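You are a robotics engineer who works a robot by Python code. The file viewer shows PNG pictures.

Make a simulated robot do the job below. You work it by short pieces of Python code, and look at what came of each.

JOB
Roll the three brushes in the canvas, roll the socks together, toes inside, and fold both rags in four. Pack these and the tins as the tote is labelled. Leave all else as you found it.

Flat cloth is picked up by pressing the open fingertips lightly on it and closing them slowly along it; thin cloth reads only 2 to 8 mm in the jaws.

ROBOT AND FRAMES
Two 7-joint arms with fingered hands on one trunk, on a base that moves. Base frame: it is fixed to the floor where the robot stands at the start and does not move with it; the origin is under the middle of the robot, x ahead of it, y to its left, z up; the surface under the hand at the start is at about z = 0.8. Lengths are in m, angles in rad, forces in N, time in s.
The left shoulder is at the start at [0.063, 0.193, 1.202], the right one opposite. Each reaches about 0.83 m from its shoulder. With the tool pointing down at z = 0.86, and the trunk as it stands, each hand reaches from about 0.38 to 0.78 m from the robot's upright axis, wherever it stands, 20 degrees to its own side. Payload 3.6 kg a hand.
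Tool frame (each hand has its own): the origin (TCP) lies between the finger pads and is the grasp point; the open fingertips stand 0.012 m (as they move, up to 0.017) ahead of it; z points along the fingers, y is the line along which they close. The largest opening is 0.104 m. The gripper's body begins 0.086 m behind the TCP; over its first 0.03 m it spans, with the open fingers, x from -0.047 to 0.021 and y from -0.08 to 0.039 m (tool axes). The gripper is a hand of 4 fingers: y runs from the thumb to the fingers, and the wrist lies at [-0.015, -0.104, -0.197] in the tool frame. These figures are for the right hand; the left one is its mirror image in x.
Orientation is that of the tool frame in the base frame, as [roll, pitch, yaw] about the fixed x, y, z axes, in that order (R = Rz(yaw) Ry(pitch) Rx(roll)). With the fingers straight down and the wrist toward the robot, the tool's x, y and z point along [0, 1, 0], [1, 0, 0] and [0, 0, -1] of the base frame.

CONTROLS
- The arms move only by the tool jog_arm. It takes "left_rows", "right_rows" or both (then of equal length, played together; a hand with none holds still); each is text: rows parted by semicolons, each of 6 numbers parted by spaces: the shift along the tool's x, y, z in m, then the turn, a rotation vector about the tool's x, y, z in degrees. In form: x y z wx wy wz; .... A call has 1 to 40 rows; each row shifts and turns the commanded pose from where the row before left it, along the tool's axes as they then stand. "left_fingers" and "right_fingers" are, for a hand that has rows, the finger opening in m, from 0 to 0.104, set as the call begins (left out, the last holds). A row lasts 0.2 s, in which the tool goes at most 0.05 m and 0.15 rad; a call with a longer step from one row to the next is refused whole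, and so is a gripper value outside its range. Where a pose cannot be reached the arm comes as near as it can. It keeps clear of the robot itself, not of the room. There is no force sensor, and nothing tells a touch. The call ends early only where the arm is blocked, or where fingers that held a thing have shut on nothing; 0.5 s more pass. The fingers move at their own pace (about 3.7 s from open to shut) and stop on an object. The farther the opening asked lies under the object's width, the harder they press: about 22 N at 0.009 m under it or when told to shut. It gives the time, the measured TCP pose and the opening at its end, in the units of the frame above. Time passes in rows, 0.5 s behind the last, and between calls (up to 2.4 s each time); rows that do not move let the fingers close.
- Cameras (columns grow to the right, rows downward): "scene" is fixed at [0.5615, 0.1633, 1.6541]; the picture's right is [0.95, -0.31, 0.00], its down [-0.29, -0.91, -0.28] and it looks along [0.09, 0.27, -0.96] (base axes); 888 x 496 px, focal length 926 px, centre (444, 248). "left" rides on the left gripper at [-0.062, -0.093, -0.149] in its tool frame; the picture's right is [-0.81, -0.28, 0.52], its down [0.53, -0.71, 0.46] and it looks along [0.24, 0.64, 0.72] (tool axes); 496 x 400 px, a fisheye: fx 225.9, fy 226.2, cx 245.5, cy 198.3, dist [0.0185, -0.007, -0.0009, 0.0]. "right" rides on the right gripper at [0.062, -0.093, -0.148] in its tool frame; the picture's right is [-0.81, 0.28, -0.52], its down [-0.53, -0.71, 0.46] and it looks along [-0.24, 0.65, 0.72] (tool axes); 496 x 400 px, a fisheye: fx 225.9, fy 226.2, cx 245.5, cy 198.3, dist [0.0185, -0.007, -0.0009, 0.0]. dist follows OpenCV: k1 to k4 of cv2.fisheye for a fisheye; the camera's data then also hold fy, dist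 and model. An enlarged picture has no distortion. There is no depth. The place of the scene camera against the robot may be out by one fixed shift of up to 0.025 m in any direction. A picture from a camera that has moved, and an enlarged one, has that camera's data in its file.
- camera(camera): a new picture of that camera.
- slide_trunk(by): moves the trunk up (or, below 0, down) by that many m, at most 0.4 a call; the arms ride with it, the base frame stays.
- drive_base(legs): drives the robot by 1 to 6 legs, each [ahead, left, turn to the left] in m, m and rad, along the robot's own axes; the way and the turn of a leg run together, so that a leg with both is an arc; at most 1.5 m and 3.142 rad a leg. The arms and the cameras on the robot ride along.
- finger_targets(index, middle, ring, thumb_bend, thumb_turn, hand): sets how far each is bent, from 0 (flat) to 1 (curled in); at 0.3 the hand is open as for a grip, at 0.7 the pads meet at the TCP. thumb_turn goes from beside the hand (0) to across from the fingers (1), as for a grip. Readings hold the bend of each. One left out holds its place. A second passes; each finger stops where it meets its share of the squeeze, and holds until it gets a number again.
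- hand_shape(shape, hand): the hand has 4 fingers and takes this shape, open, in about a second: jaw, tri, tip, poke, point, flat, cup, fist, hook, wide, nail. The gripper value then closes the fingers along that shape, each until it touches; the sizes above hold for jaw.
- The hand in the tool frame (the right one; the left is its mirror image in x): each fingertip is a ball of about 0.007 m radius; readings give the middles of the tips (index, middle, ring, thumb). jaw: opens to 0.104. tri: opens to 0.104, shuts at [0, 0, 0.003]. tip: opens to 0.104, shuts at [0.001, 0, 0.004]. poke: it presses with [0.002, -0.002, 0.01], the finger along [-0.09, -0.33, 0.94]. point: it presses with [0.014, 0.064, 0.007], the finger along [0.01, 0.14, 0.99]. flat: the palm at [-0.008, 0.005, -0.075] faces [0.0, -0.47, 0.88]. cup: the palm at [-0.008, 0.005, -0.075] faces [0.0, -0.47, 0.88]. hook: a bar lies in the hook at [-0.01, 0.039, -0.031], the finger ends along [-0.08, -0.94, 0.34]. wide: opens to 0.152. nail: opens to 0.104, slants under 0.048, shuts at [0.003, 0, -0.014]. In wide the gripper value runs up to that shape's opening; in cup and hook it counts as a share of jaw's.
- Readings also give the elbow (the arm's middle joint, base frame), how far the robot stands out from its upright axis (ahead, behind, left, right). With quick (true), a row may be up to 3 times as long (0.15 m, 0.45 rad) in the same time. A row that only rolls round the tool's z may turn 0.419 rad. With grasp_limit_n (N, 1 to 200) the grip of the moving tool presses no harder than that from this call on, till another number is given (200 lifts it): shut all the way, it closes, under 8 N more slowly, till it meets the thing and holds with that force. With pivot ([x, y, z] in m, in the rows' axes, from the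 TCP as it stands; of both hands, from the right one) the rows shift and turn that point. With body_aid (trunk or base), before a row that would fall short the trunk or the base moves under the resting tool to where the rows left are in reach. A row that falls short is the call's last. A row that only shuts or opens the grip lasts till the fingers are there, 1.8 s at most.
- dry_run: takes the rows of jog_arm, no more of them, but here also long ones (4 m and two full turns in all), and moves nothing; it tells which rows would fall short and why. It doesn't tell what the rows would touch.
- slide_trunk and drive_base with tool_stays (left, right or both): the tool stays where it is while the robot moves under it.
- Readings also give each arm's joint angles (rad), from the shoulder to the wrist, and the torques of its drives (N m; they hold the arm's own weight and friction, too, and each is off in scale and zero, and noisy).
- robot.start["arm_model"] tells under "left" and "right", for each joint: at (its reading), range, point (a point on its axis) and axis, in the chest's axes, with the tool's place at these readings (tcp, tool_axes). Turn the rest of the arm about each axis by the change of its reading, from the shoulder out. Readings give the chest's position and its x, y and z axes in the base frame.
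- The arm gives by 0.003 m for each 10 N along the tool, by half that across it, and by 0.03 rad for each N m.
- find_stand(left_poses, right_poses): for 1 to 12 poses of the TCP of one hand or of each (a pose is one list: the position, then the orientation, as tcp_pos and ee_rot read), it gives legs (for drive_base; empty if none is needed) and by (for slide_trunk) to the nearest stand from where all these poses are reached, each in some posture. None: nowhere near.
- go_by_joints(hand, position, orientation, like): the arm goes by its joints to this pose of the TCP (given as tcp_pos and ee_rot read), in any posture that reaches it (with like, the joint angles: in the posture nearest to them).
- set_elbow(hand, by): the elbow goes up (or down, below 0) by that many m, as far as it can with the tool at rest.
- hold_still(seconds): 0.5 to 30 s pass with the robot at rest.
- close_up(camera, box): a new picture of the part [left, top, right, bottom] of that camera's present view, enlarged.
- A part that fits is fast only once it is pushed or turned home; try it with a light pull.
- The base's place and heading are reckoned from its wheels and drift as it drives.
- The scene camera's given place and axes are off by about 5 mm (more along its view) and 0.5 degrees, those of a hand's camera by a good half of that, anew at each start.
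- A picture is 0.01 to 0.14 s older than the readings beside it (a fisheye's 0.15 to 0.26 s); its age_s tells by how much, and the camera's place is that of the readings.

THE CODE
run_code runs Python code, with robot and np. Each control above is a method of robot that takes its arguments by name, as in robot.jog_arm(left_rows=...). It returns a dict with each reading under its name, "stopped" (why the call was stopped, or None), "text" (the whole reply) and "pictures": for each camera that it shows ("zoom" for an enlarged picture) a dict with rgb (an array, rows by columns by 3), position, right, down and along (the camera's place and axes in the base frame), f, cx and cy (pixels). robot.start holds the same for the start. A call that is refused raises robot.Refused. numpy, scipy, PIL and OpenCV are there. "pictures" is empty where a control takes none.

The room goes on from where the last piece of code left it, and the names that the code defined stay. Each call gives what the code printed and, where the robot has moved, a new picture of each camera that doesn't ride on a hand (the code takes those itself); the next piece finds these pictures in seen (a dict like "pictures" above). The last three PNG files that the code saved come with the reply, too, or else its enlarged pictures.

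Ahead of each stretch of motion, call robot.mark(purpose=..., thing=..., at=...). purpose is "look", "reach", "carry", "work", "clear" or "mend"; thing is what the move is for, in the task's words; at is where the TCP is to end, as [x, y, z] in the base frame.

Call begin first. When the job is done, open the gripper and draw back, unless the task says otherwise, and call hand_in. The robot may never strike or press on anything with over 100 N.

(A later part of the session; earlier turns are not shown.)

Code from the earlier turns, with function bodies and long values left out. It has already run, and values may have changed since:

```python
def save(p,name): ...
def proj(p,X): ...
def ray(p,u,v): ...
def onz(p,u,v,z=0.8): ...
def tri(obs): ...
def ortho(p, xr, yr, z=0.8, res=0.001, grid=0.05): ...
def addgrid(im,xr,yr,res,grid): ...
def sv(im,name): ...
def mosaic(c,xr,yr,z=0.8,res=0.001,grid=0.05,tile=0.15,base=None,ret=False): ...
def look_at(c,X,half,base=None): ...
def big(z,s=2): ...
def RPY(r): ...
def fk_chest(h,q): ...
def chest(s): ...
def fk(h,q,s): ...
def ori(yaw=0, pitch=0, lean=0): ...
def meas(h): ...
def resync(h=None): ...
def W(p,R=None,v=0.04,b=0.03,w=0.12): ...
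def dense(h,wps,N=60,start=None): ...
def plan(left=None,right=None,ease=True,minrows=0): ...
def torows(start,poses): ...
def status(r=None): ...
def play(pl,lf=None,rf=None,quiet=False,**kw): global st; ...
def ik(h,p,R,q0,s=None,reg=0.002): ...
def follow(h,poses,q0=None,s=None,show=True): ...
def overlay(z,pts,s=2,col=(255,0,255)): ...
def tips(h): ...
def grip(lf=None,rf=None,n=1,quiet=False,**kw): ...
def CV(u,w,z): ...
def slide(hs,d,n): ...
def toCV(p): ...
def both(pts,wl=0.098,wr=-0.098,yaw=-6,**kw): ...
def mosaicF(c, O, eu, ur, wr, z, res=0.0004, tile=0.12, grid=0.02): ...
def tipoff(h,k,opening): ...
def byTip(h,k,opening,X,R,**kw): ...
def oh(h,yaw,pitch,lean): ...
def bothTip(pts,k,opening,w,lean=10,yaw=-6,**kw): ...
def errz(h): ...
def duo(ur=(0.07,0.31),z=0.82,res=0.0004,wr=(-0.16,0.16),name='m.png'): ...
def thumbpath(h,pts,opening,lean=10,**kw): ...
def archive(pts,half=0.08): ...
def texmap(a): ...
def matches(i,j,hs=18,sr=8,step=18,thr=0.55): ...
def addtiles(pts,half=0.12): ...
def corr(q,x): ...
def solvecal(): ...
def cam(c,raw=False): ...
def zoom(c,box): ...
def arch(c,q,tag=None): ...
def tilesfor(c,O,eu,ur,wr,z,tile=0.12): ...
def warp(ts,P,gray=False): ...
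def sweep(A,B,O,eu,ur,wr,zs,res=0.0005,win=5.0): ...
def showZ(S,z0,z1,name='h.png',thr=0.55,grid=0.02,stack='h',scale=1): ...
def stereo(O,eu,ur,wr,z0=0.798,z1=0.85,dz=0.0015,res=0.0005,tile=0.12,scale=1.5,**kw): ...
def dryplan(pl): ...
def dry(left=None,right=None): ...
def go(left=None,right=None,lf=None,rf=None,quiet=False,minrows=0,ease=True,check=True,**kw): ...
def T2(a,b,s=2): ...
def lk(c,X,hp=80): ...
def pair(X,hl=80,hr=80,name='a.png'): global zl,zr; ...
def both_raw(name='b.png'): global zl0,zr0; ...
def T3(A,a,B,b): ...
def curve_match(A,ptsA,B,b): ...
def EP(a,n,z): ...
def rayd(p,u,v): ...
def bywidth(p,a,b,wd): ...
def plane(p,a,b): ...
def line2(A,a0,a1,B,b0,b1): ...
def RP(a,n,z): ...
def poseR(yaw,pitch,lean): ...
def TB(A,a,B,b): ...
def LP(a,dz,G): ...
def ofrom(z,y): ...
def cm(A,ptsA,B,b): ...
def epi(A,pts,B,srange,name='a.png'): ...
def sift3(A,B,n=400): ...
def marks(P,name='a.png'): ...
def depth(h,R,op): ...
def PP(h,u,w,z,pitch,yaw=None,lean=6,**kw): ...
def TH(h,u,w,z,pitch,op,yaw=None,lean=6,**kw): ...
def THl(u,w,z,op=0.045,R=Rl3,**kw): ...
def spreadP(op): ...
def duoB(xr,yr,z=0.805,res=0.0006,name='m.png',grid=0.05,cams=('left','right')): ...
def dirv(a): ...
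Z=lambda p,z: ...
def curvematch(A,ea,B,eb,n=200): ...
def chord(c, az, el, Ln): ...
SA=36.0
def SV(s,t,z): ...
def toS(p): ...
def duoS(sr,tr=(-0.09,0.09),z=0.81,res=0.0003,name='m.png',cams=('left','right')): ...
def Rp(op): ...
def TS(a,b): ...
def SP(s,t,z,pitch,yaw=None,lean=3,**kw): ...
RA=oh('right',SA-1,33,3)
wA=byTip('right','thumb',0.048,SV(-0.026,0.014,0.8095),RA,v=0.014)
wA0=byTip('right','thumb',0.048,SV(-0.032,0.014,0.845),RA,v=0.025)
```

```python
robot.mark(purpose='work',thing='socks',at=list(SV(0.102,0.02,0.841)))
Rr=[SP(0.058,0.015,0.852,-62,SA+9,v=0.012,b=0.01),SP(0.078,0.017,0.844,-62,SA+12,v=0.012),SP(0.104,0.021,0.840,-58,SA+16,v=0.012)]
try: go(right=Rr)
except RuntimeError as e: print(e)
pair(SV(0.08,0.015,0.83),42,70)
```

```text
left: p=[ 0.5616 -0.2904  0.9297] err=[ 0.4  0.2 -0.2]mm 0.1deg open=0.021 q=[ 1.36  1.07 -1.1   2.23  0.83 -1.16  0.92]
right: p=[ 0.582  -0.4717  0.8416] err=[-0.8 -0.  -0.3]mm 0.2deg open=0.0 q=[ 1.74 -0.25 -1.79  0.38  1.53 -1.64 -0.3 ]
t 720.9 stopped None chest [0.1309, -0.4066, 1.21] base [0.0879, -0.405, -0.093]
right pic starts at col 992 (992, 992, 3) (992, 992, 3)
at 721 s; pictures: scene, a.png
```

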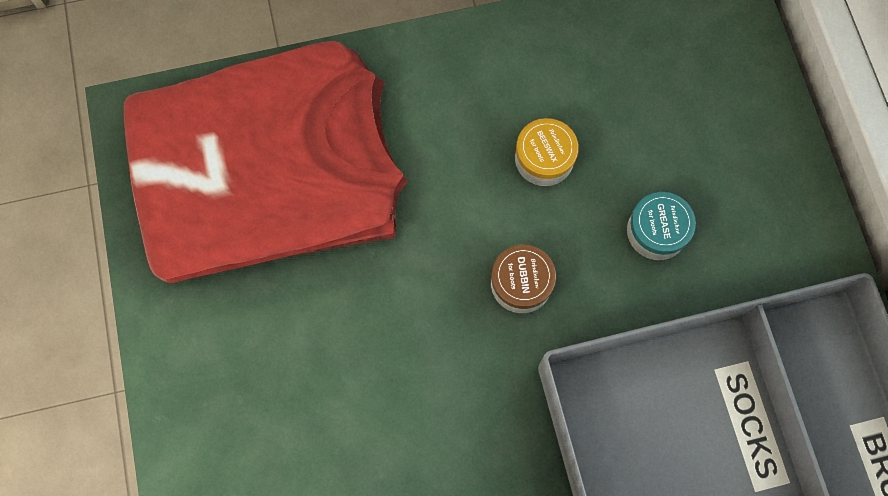

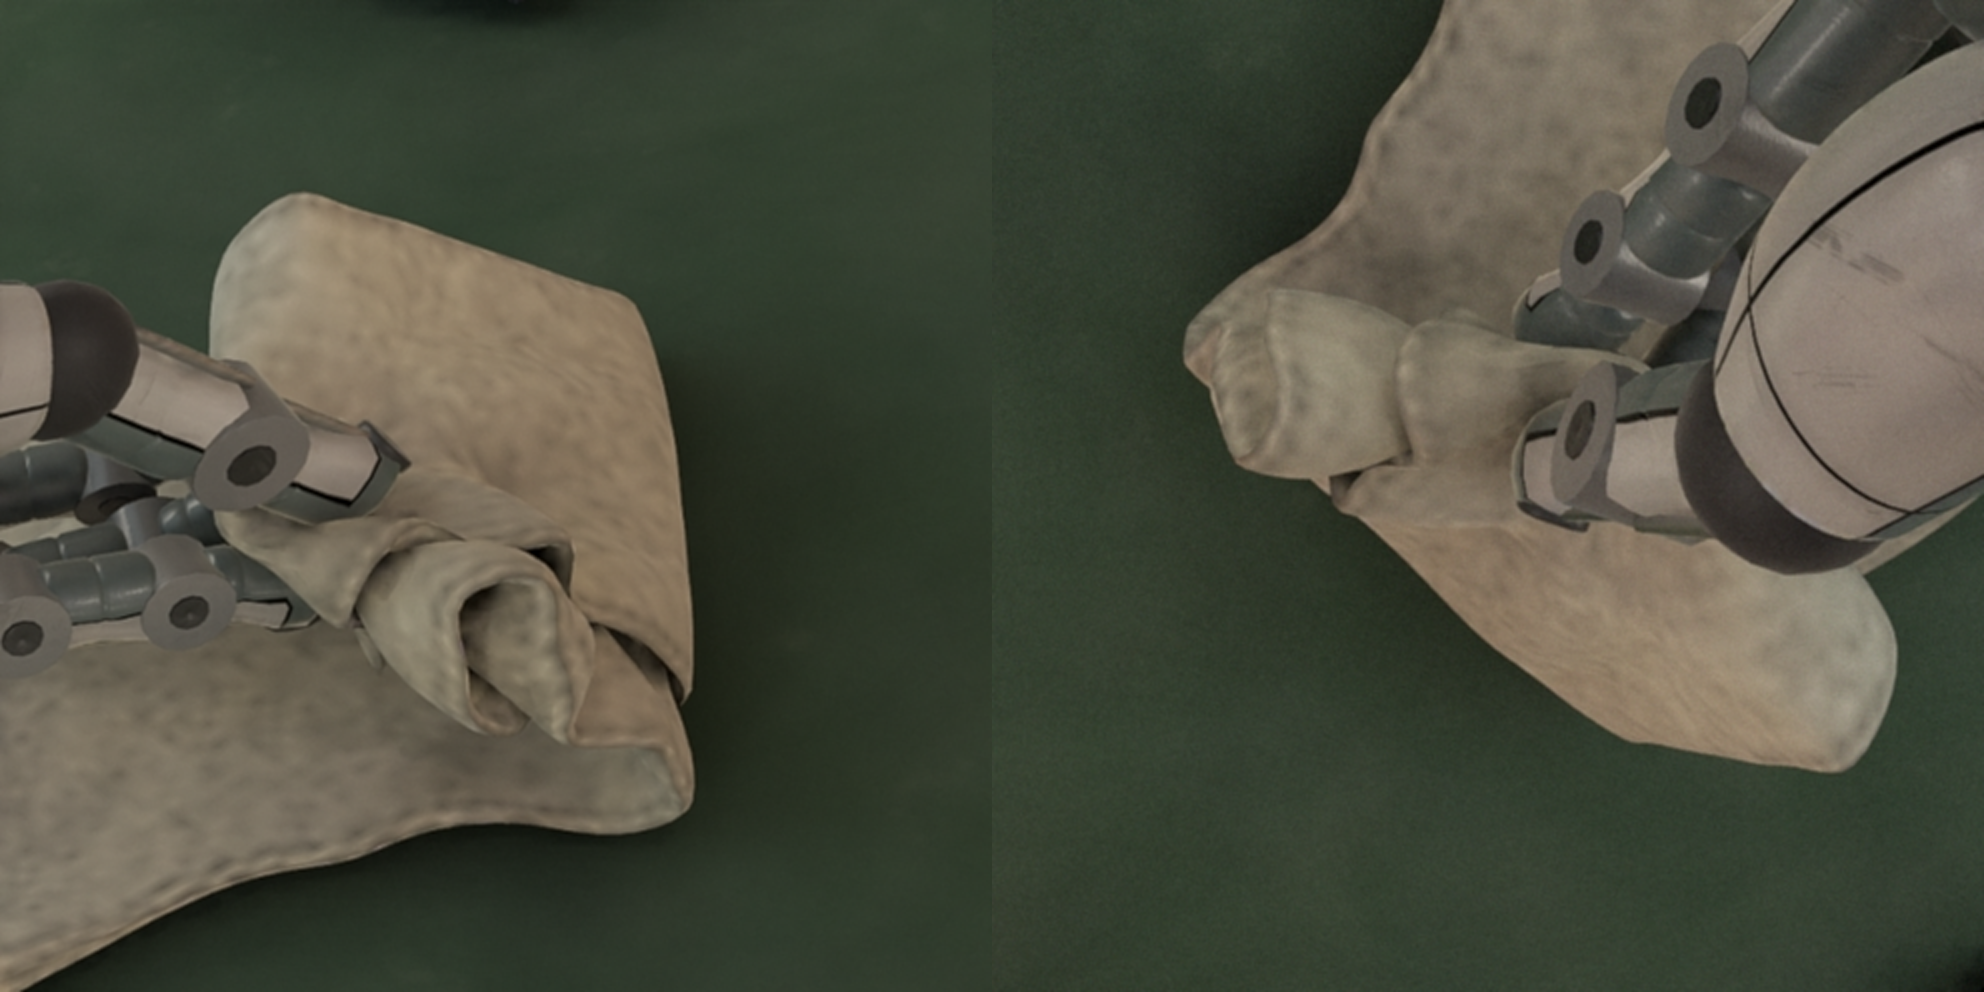

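```python
robot.mark(purpose='clear',thing='socks',at=list(SV(0.09,0.02,0.895)))
A=[SP(0.105,0.021,0.838,-50,SA+16,v=0.008)]
B=[SP(0.126,0.027,0.842,-40,SA+16,v=0.010,b=0.008),SP(0.130,0.028,0.880,-15,SA+18,v=0.018,w=0.14),SP(0.09,0.02,0.895,28,SA+18,v=0.02,w=0.14)]
print(dry(None,A+B))
try:
    go(right=A,rf=0.014,minrows=3,quiet=True)
except RuntimeError as e: print(e)
go(right=B)
pair(SV(0.08,0.015,0.825),45,70)
duoS((0.0,0.30),tr=(-0.08,0.17),z=0.825,res=0.0004)
```

```text
True
left: p=[ 0.5615 -0.2905  0.9296] err=[ 0.3  0.1 -0.3]mm 0.1deg open=0.021 q=[ 1.36  1.07 -1.1   2.23  0.83 -1.16  0.92]
right: p=[ 0.5691 -0.4844  0.8985] err=[-0.1 -0.   0.4]mm 0.3deg open=0.0151 q=[ 1.37  0.93 -1.36  1.9   1.48 -0.29 -0.35]
t 724.9 stopped None chest [0.1306, -0.4069, 1.2111] base [0.0879, -0.405, -0.093]
right pic starts at col 992 (992, 992, 3) (992, 992, 3)
at 725 s; pictures: scene, a.png, m.png
```

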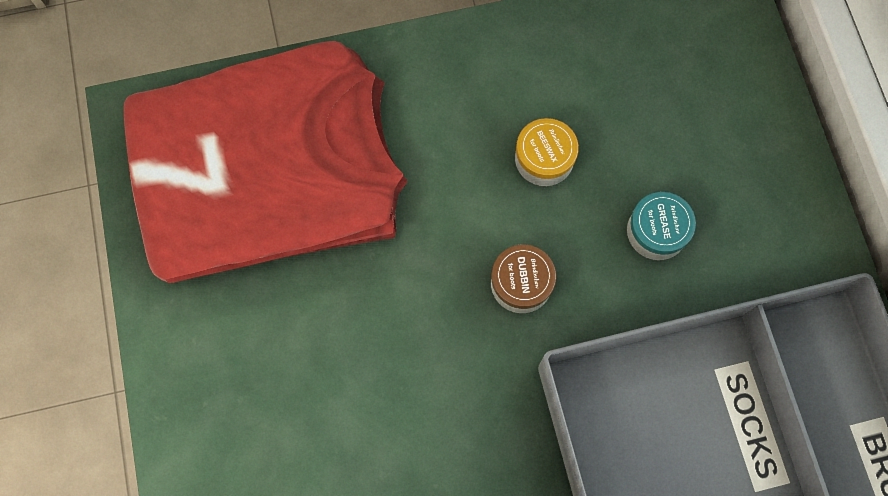

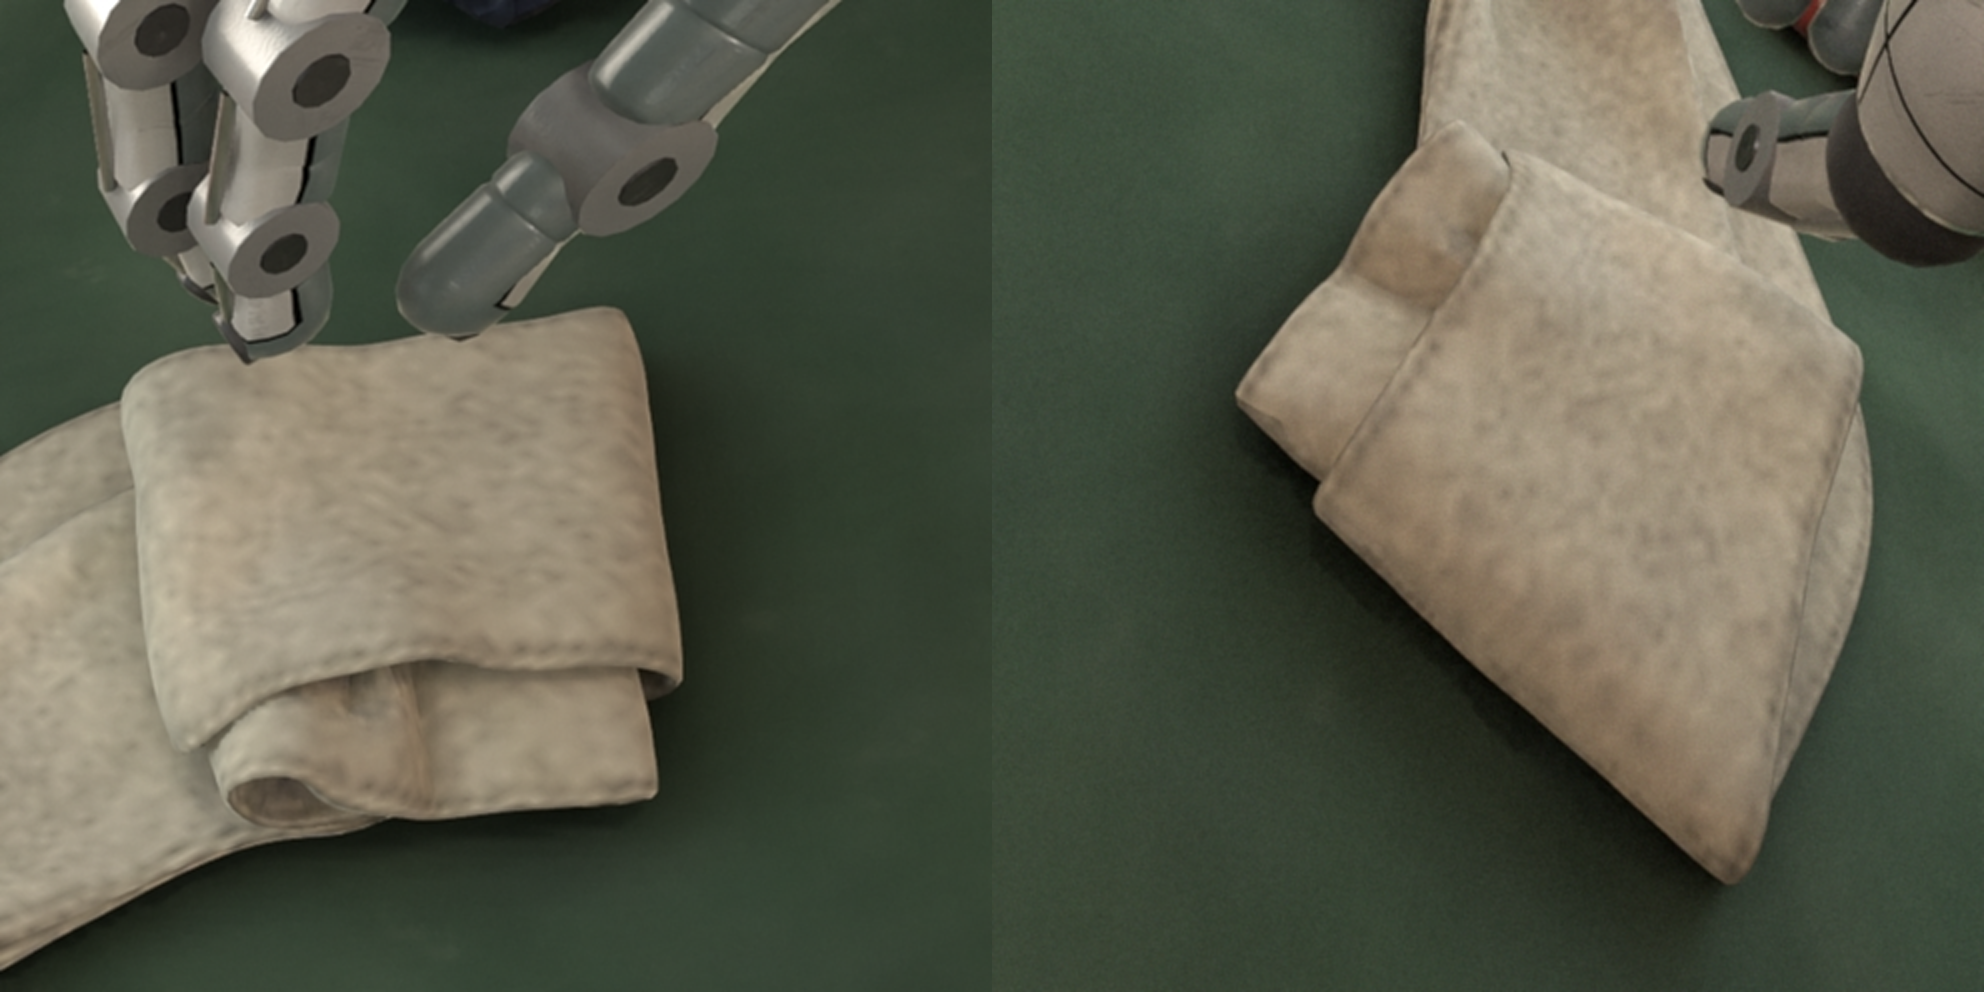

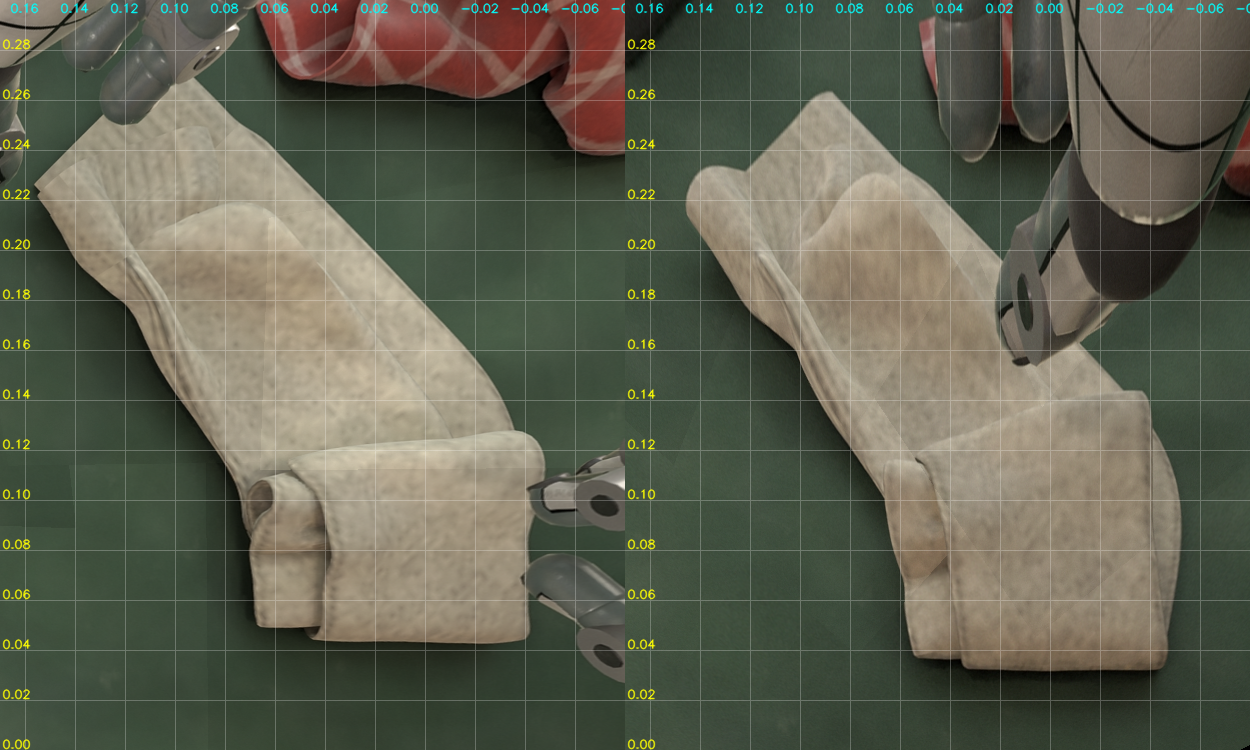

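```python
R1=oh('right',SA+12,5,3)
w0=byTip('right','middle',0.10,SV(0.142,0.016,0.865),R1,v=0.025,b=0.012)
w1=byTip('right','middle',0.10,SV(0.138,0.015,0.827),R1,v=0.016,b=0.006)
w2=byTip('right','middle',0.10,SV(0.083,0.008,0.8225),R1,v=0.009)
for w in (w1,w2): print([toS(w['p']+w['R']@tipoff('right',k,0.10)) for k in ('index','middle','ring','thumb')])
robot.mark(purpose='work',thing='socks',at=list(w2['p']))
go(right=[w0,w1,w2],rf=0.10)
print([toS(t) for t in tips('right')])
pair(SV(0.06,0.015,0.825),45,70)
```

```text
[array([0.1344, 0.0316, 0.8279]), array([0.138, 0.015, 0.827]), array([ 0.1413, -0.0019,  0.8301]), array([0.0235, 0.0018, 0.8185])]
[array([0.0794, 0.0246, 0.8234]), array([0.083 , 0.008 , 0.8225]), array([ 0.0863, -0.0089,  0.8256]), array([-0.0315, -0.0052,  0.814 ])]
left: p=[ 0.5615 -0.2906  0.9297] err=[ 0.3  0.  -0.2]mm 0.1deg open=0.021 q=[ 1.36  1.07 -1.1   2.23  0.83 -1.16  0.92]
right: p=[ 0.5247 -0.5331  0.8217] err=[-0.1 -0.7 -0.3]mm 0.1deg open=0.0974 q=[ 1.36  0.94 -1.42  1.95  1.04 -0.63  0.13]
t 727.8 stopped None chest [0.1308, -0.4069, 1.2106] base [0.0879, -0.405, -0.093]
[array([0.0756, 0.0232, 0.8232]), array([0.0816, 0.0076, 0.822 ]), array([ 0.0854, -0.0097,  0.825 ]), array([-0.0323, -0.005 ,  0.8147])]
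right pic starts at col 992 (992, 992, 3) (992, 992, 3)
at 728 s; pictures: scene, a.png
```

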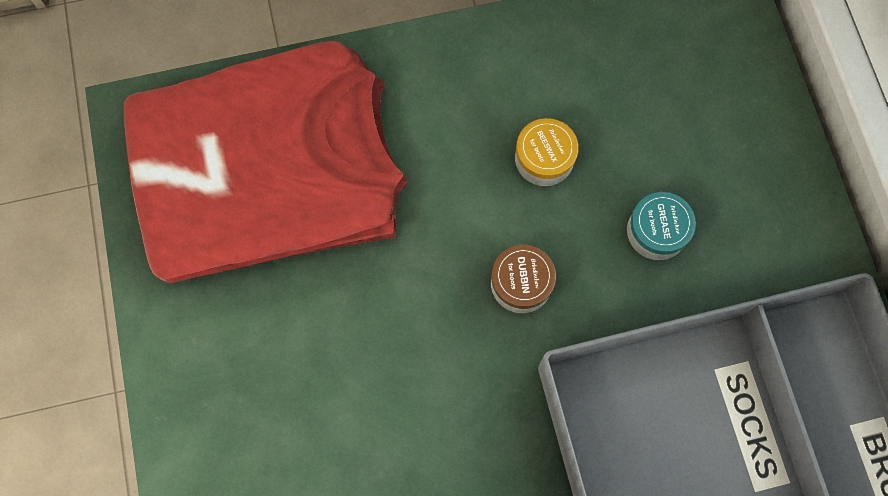

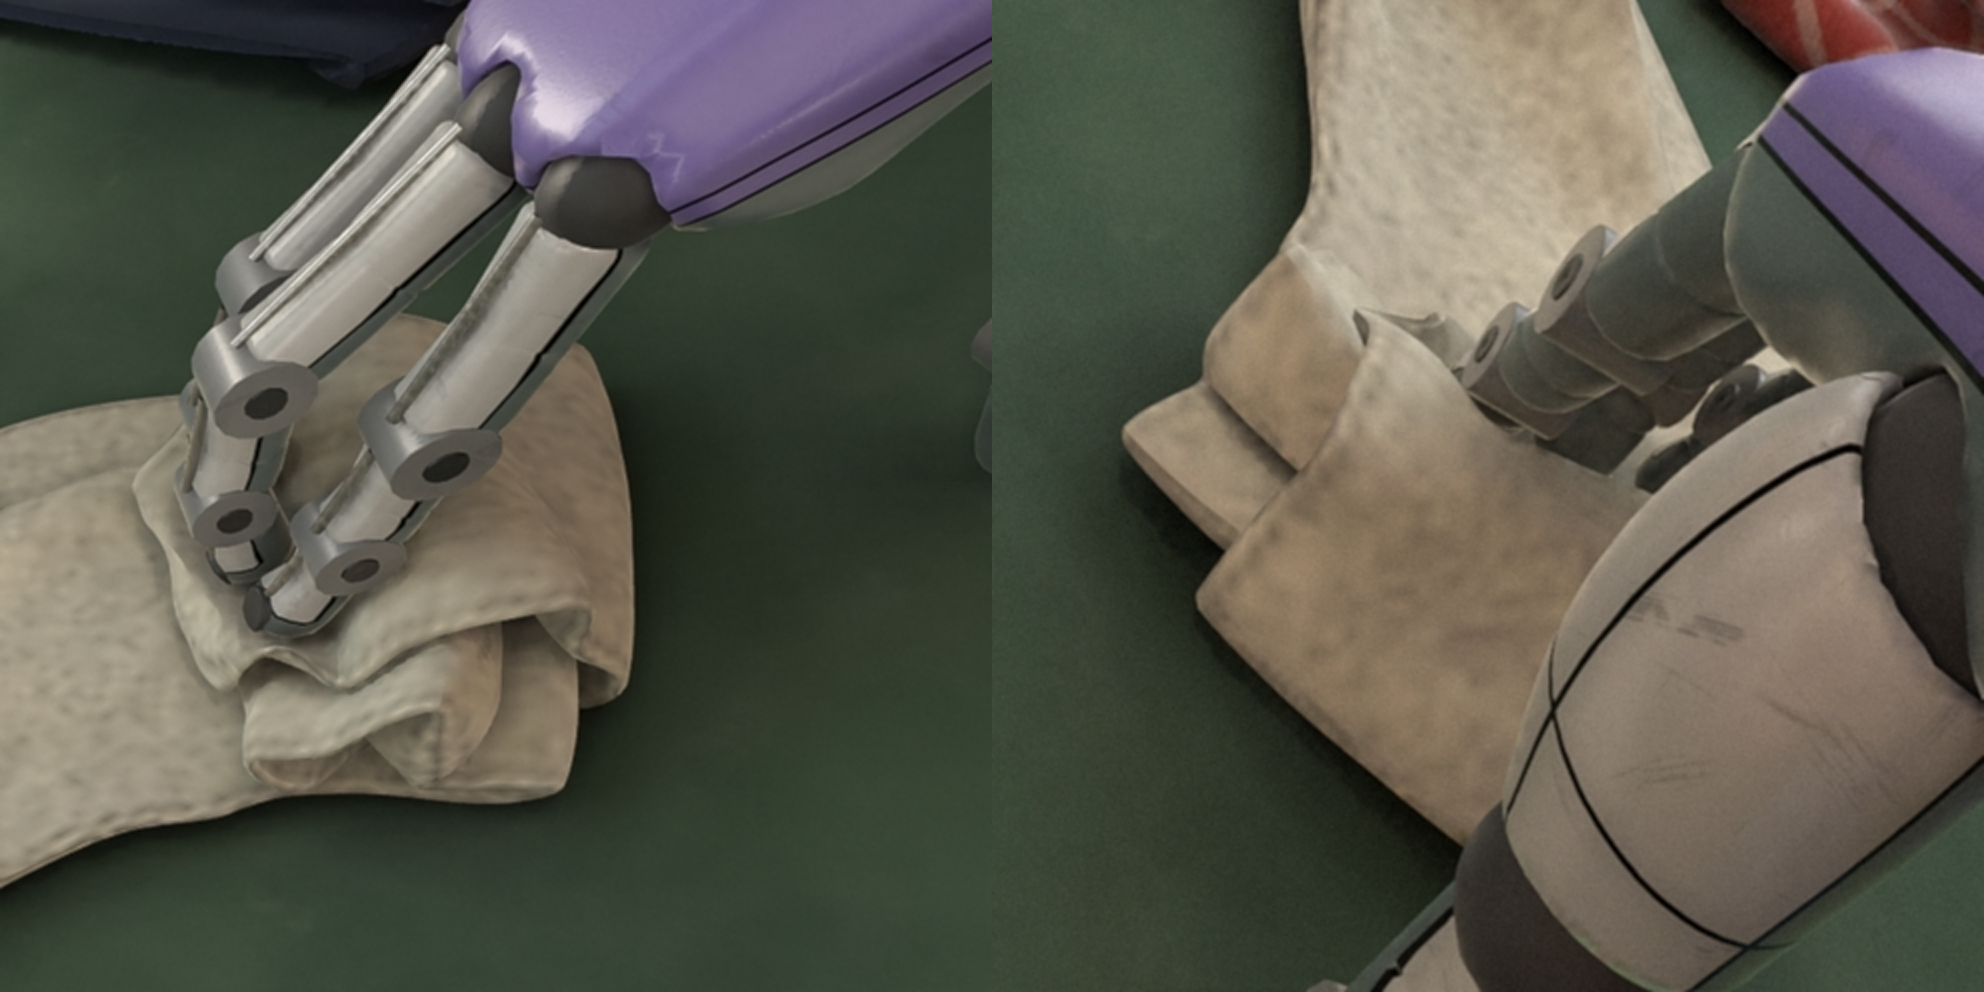

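```python
rows=[]
for k in range(1,11):
    f=k/10; op=max(0.10-0.0056*k,0.050)
    R=oh('right',SA+12-9*f,5+28*f,3)
    Fp=SV(0.082-0.007*f,0.008-0.004*f,0.822+0.0235*min(1,f*1.3))
    w=byTip('right','middle',op,Fp,R); rows.append((w['p'],w['R']))
    print(k,toS(w['p']+R@tipoff('right','thumb',op)),end=' ')
robot.mark(purpose='reach',thing='socks',at=list(w['p']))
print(dryplan({'right':rows}))
play({'right':rows},rf=0.055)
print([toS(t) for t in tips('right')])
pair(SV(0.06,0.015,0.825),45,70)
```

```text
1 [-0.0274 -0.0026  0.8118] 2 [-0.022  -0.0002  0.8106] 3 [-0.0165  0.0021  0.8099] 4 [-0.0108  0.0042  0.8099] 5 [-0.005   0.006   0.8104] 6 [0.0009 0.0077 0.8116] 7 [0.0068 0.0092 0.8133] 8 [0.0127 0.0104 0.8146] 9 [0.0181 0.0114 0.8142] 10 [0.0191 0.012  0.8114] True
left: p=[ 0.5614 -0.2907  0.9298] err=[ 0.2 -0.1 -0.1]mm 0.1deg open=0.021 q=[ 1.36  1.07 -1.1   2.23  0.83 -1.16  0.92]
right: p=[ 0.5366 -0.5154  0.8318] err=[-0.8 -0.4  0.2]mm 0.2deg open=0.0561 q=[ 0.77  0.93 -0.96  1.97  0.42 -0.18  0.44]
t 731.1 stopped None chest [0.1306, -0.407, 1.2106] base [0.0879, -0.4051, -0.093]
[array([0.0738, 0.0214, 0.8474]), array([0.0766, 0.0044, 0.8469]), array([ 0.0758, -0.0136,  0.8501]), array([0.0148, 0.0119, 0.8102])]
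right pic starts at col 992 (992, 992, 3) (992, 992, 3)
at 731 s; pictures: scene, a.png
```

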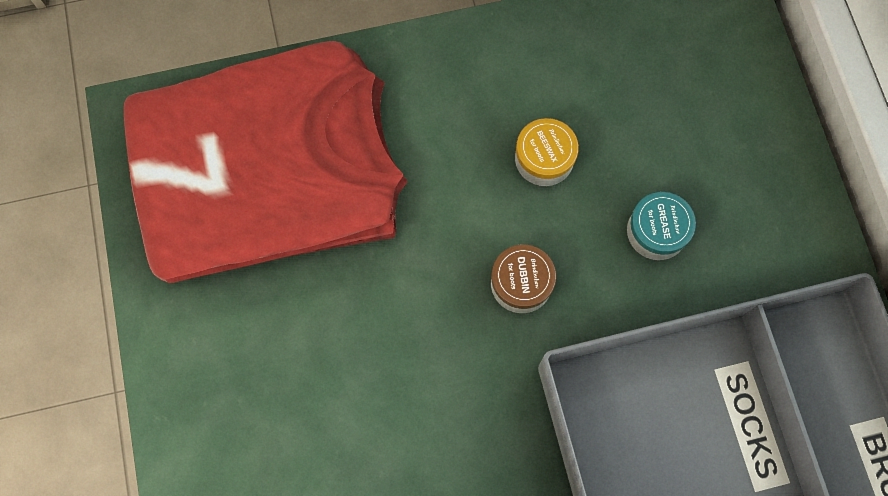

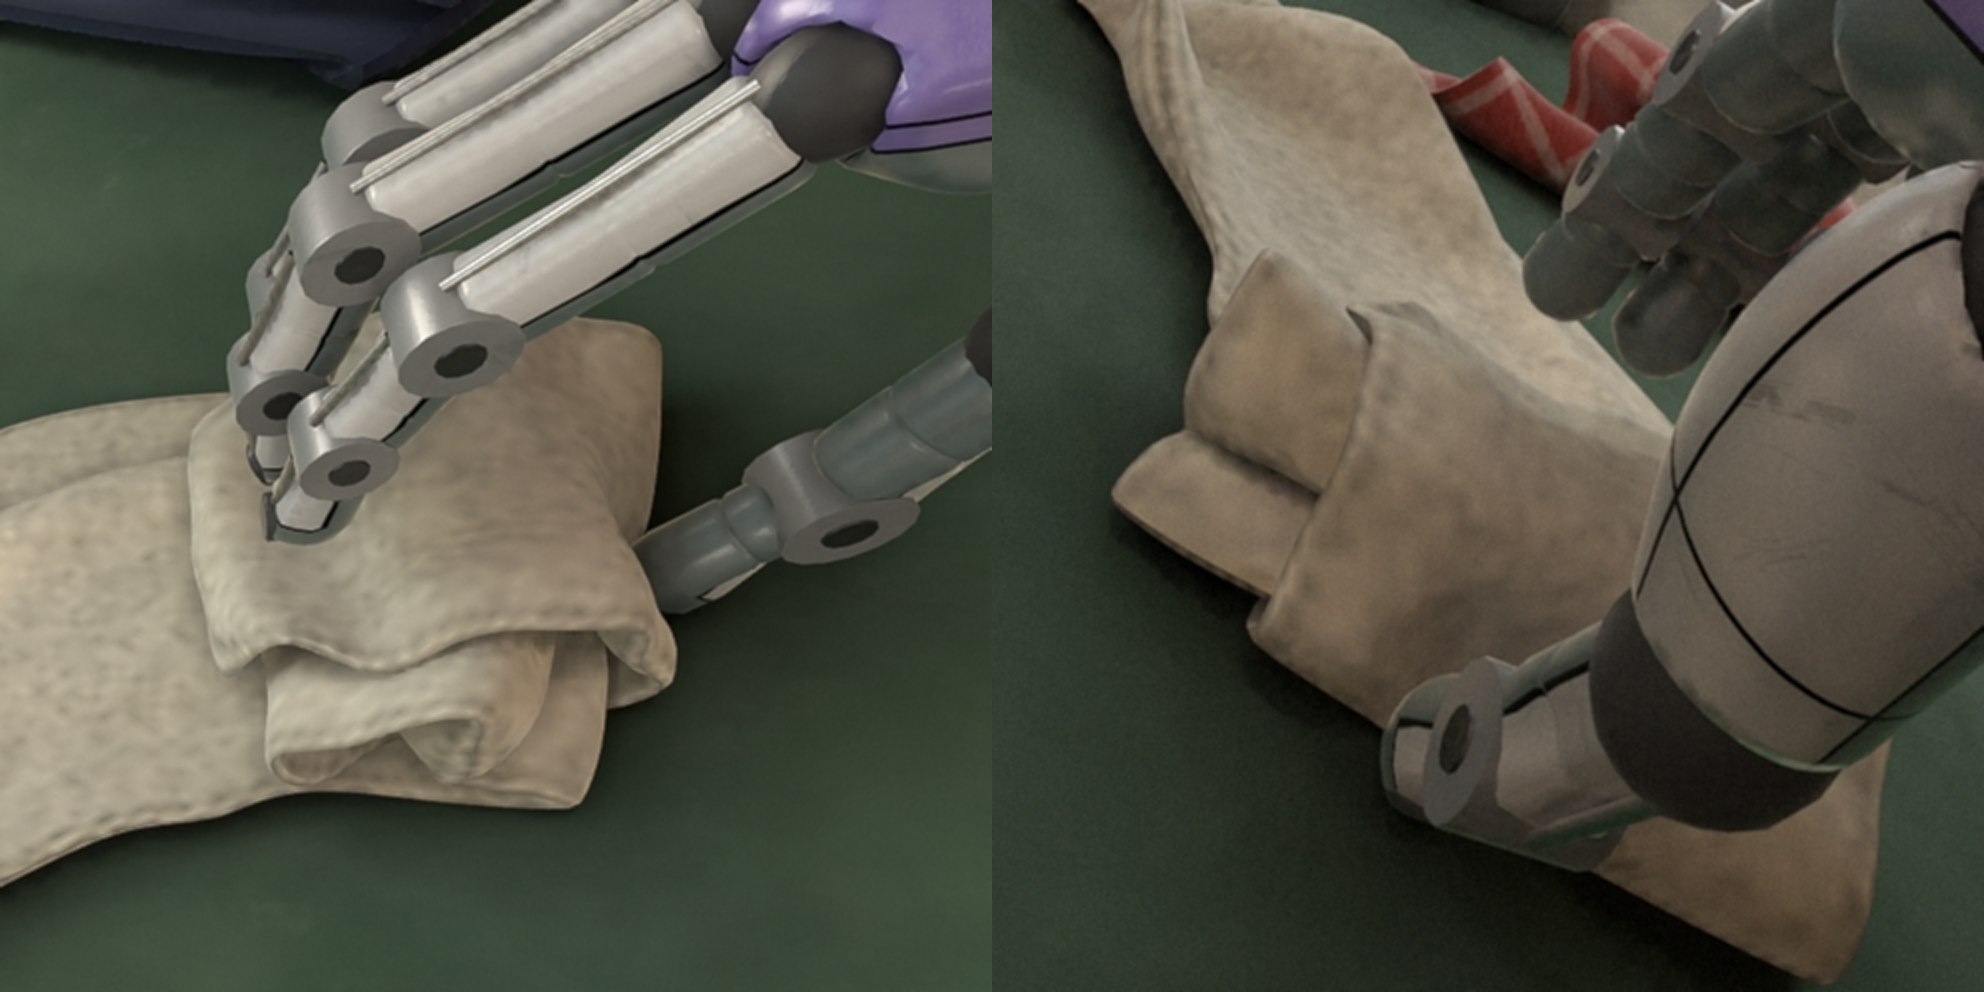

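```python
robot.mark(purpose='work',thing='socks',at=list(SV(0.057,0.014,0.82)))
go(right=[SP(0.057,0.014,0.8195,33,SA+3,v=0.004,w=0.035)],rf=0.0,ease=False,minrows=10,grasp_limit_n=15)
print([toS(t) for t in tips('right')])
pair(SV(0.06,0.015,0.825),45,70)
for yaw,s,t in ((62,0.13,0.035),(66,0.12,0.04),(60,0.10,0.02)):
    print(yaw,s,dry(None,[SP(0.06,0.015,0.86,0,SA+10),SP(s,t,0.85,-55,yaw)]))
```

```text
left: p=[ 0.5615 -0.2906  0.9297] err=[ 0.3  0.  -0.2]mm 0.1deg open=0.021 q=[ 1.36  1.07 -1.1   2.23  0.83 -1.16  0.92]
right: p=[ 0.5446 -0.5095  0.8235] err=[-0.9 -1.   1.1]mm 0.1deg open=0.0 q=[ 0.79  0.89 -0.98  1.92  0.42 -0.17  0.43]
t 733.7 stopped None chest [0.1307, -0.4069, 1.2106] base [0.0879, -0.4051, -0.093]
[array([0.0609, 0.0204, 0.8223]), array([0.0618, 0.003 , 0.8219]), array([ 0.059 , -0.0147,  0.8246]), array([0.0421, 0.0129, 0.8099])]
right pic starts at col 992 (992, 992, 3) (992, 992, 3)
62 0.13 True
66 0.12 True
60 0.1 True
at 734 s; pictures: scene, a.png
```

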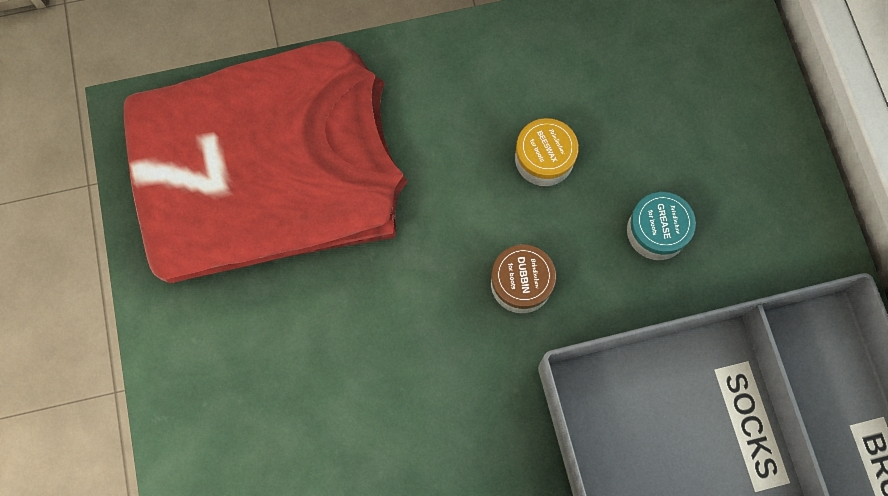

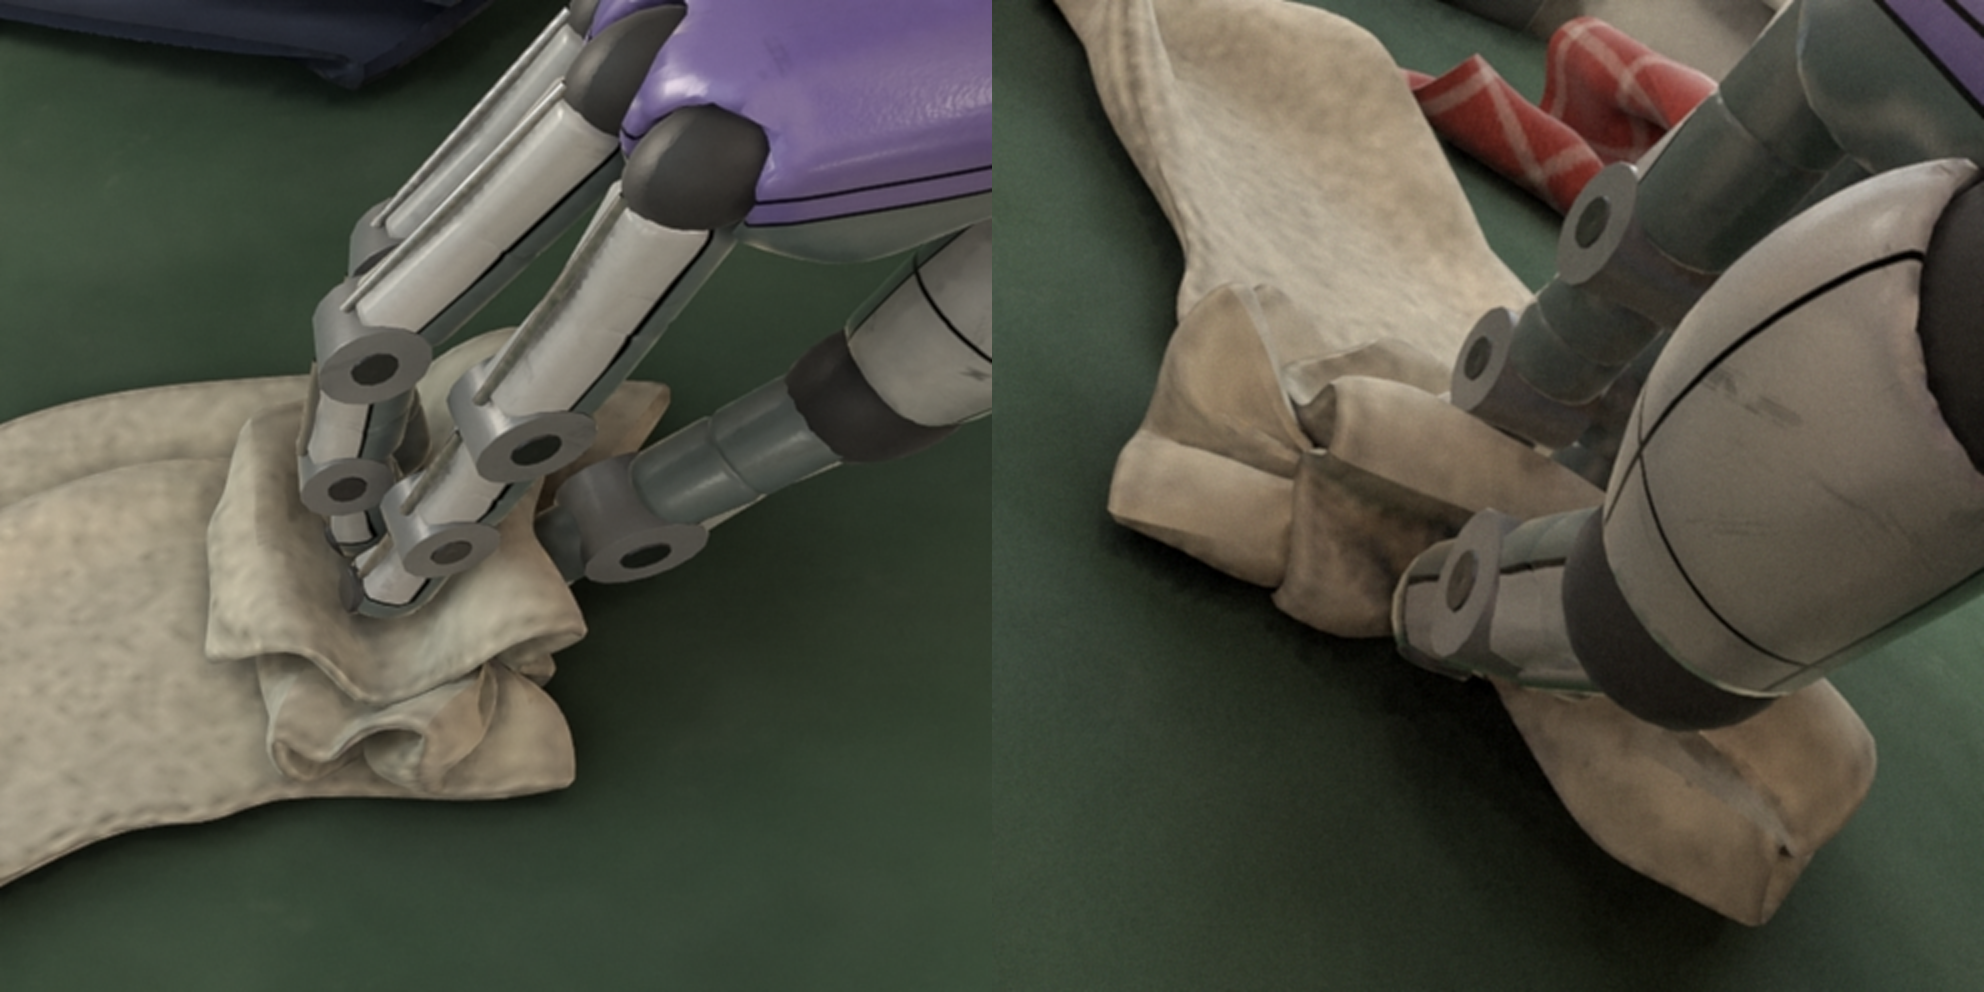

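```python
robot.mark(purpose='work',thing='socks',at=list(SV(0.10,0.02,0.862)))
Rr=[SP(0.060,0.014,0.845,10,SA+6,v=0.014,w=0.12),SP(0.075,0.016,0.863,-25,SA+14,v=0.014,w=0.12),SP(0.098,0.020,0.860,-56,SA+22,v=0.014,w=0.12)]
try: go(right=Rr)
except RuntimeError as e: print(e)
pair(SV(0.09,0.02,0.835),45,70)
```

```text
left: p=[ 0.5616 -0.2906  0.9297] err=[ 0.4  0.  -0.2]mm 0.1deg open=0.021 q=[ 1.36  1.07 -1.1   2.23  0.83 -1.16  0.92]
right: p=[ 0.5779 -0.4762  0.8619] err=[-0.3 -0.3 -0.1]mm 0.2deg open=0.0 q=[ 1.74 -0.08 -1.59  0.75  1.34 -1.71 -0.21]
t 737.9 stopped None chest [0.1308, -0.4068, 1.2108] base [0.0879, -0.4051, -0.093]
right pic starts at col 992 (992, 992, 3) (992, 992, 3)
at 738 s; pictures: scene, a.png
```

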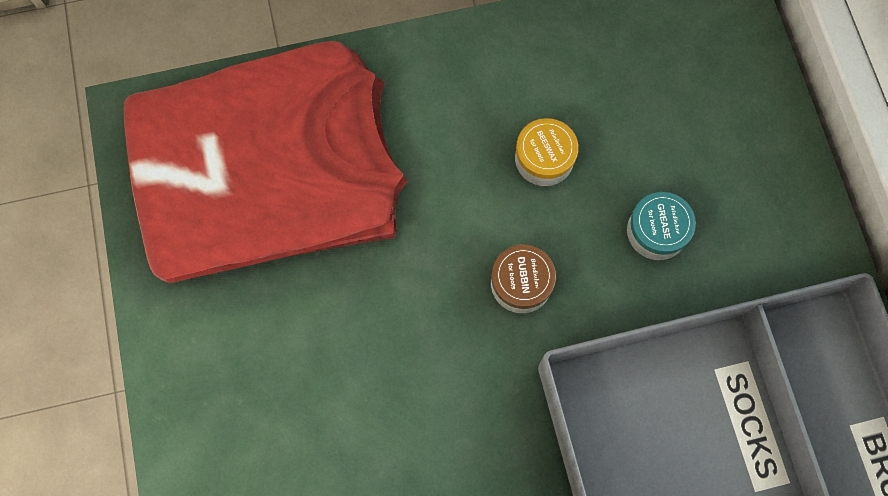

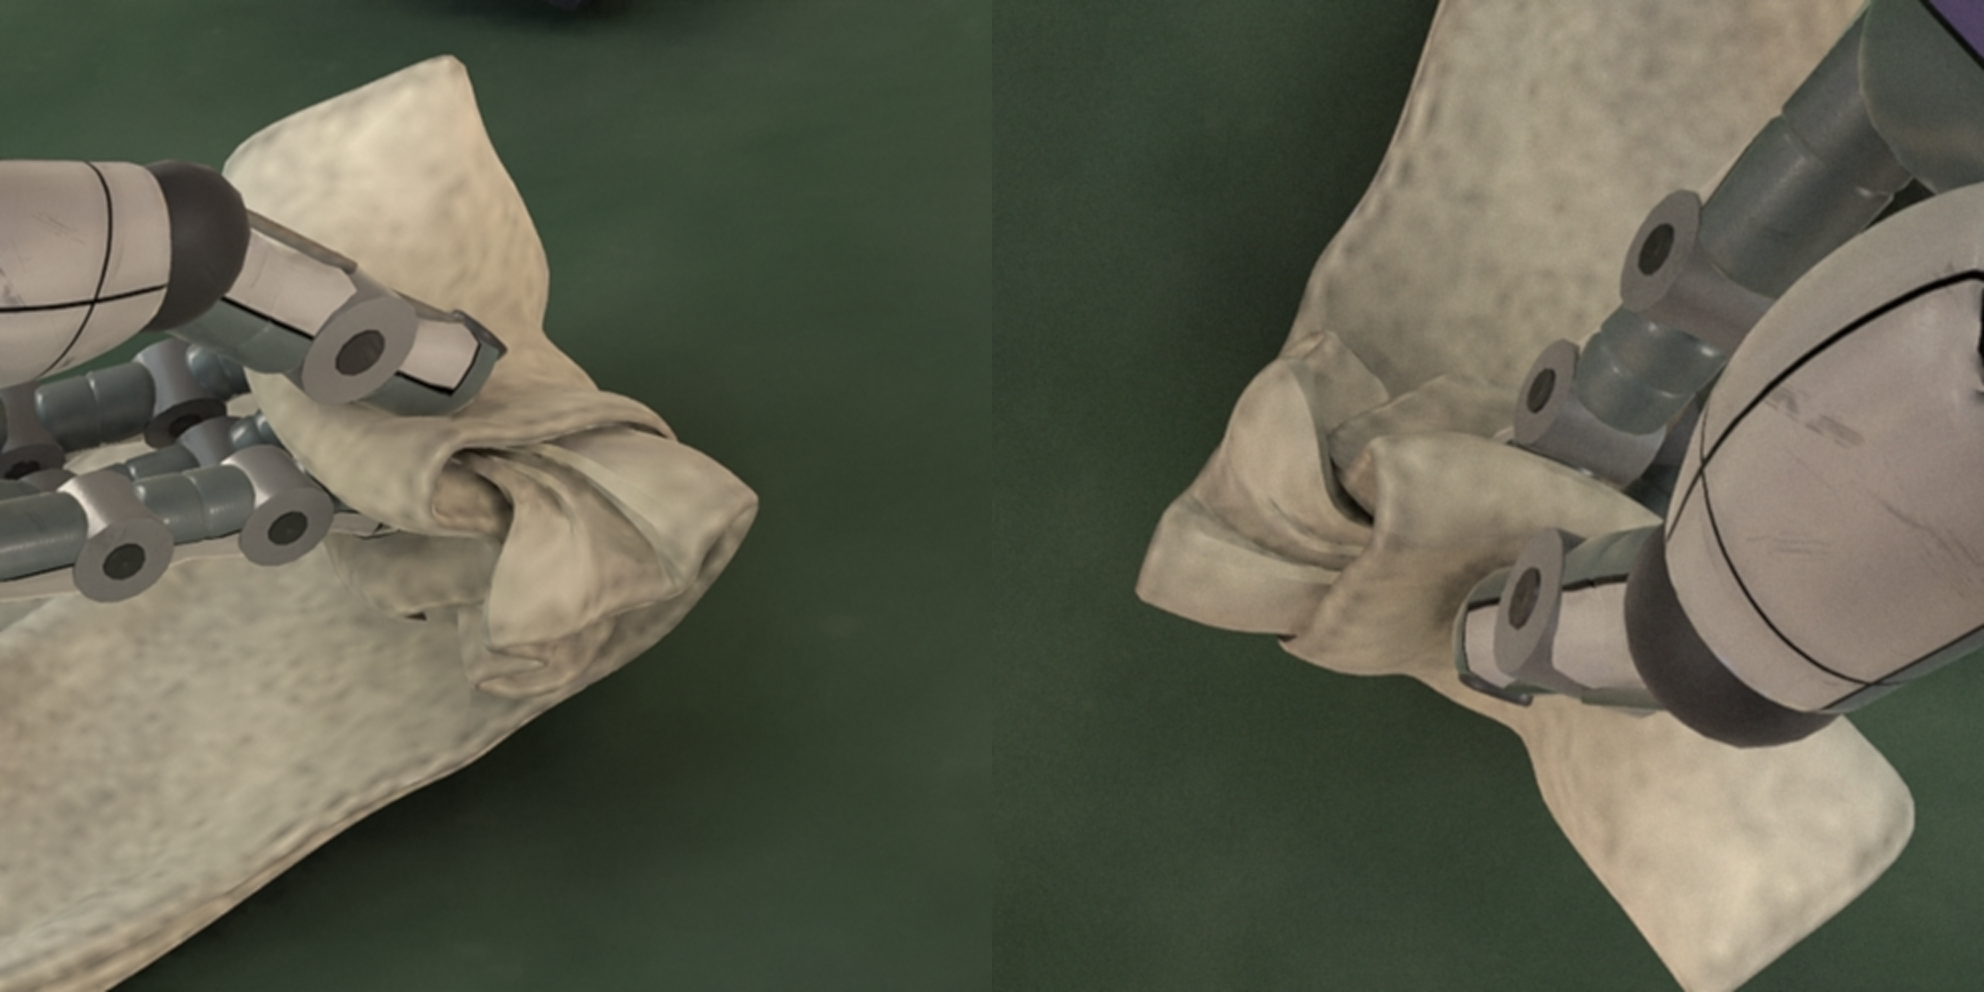

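```python
robot.mark(purpose='work',thing='socks',at=list(SV(0.138,0.037,0.842)))
Rr=[SP(0.106,0.022,0.847,-57,SA+26,v=0.01,b=0.008),SP(0.122,0.029,0.843,-57,SA+30,v=0.01),SP(0.140,0.039,0.841,-54,SA+34,v=0.01)]
L=[W([0.47,-0.25,0.93],oh('left',-15,5,5),v=0.03)]
try: go(left=L,right=Rr)
except RuntimeError as e: print(e)
pair(SV(0.12,0.03,0.83),45,70)
```

```text
DRY: ['left hand would fall short: row 6, 7 (row 6: joint 4 at its end (1 is at the shoulder); short by 0.016 m and 0.017 rad; the last pose is in reach with the trunk moved by 0.05 m; with body_aid the robot looks for a place from which the rows are in reach)']
dry run fails
right pic starts at col 992 (992, 992, 3) (992, 992, 3)
at 738 s; pictures: scene, a.png
```

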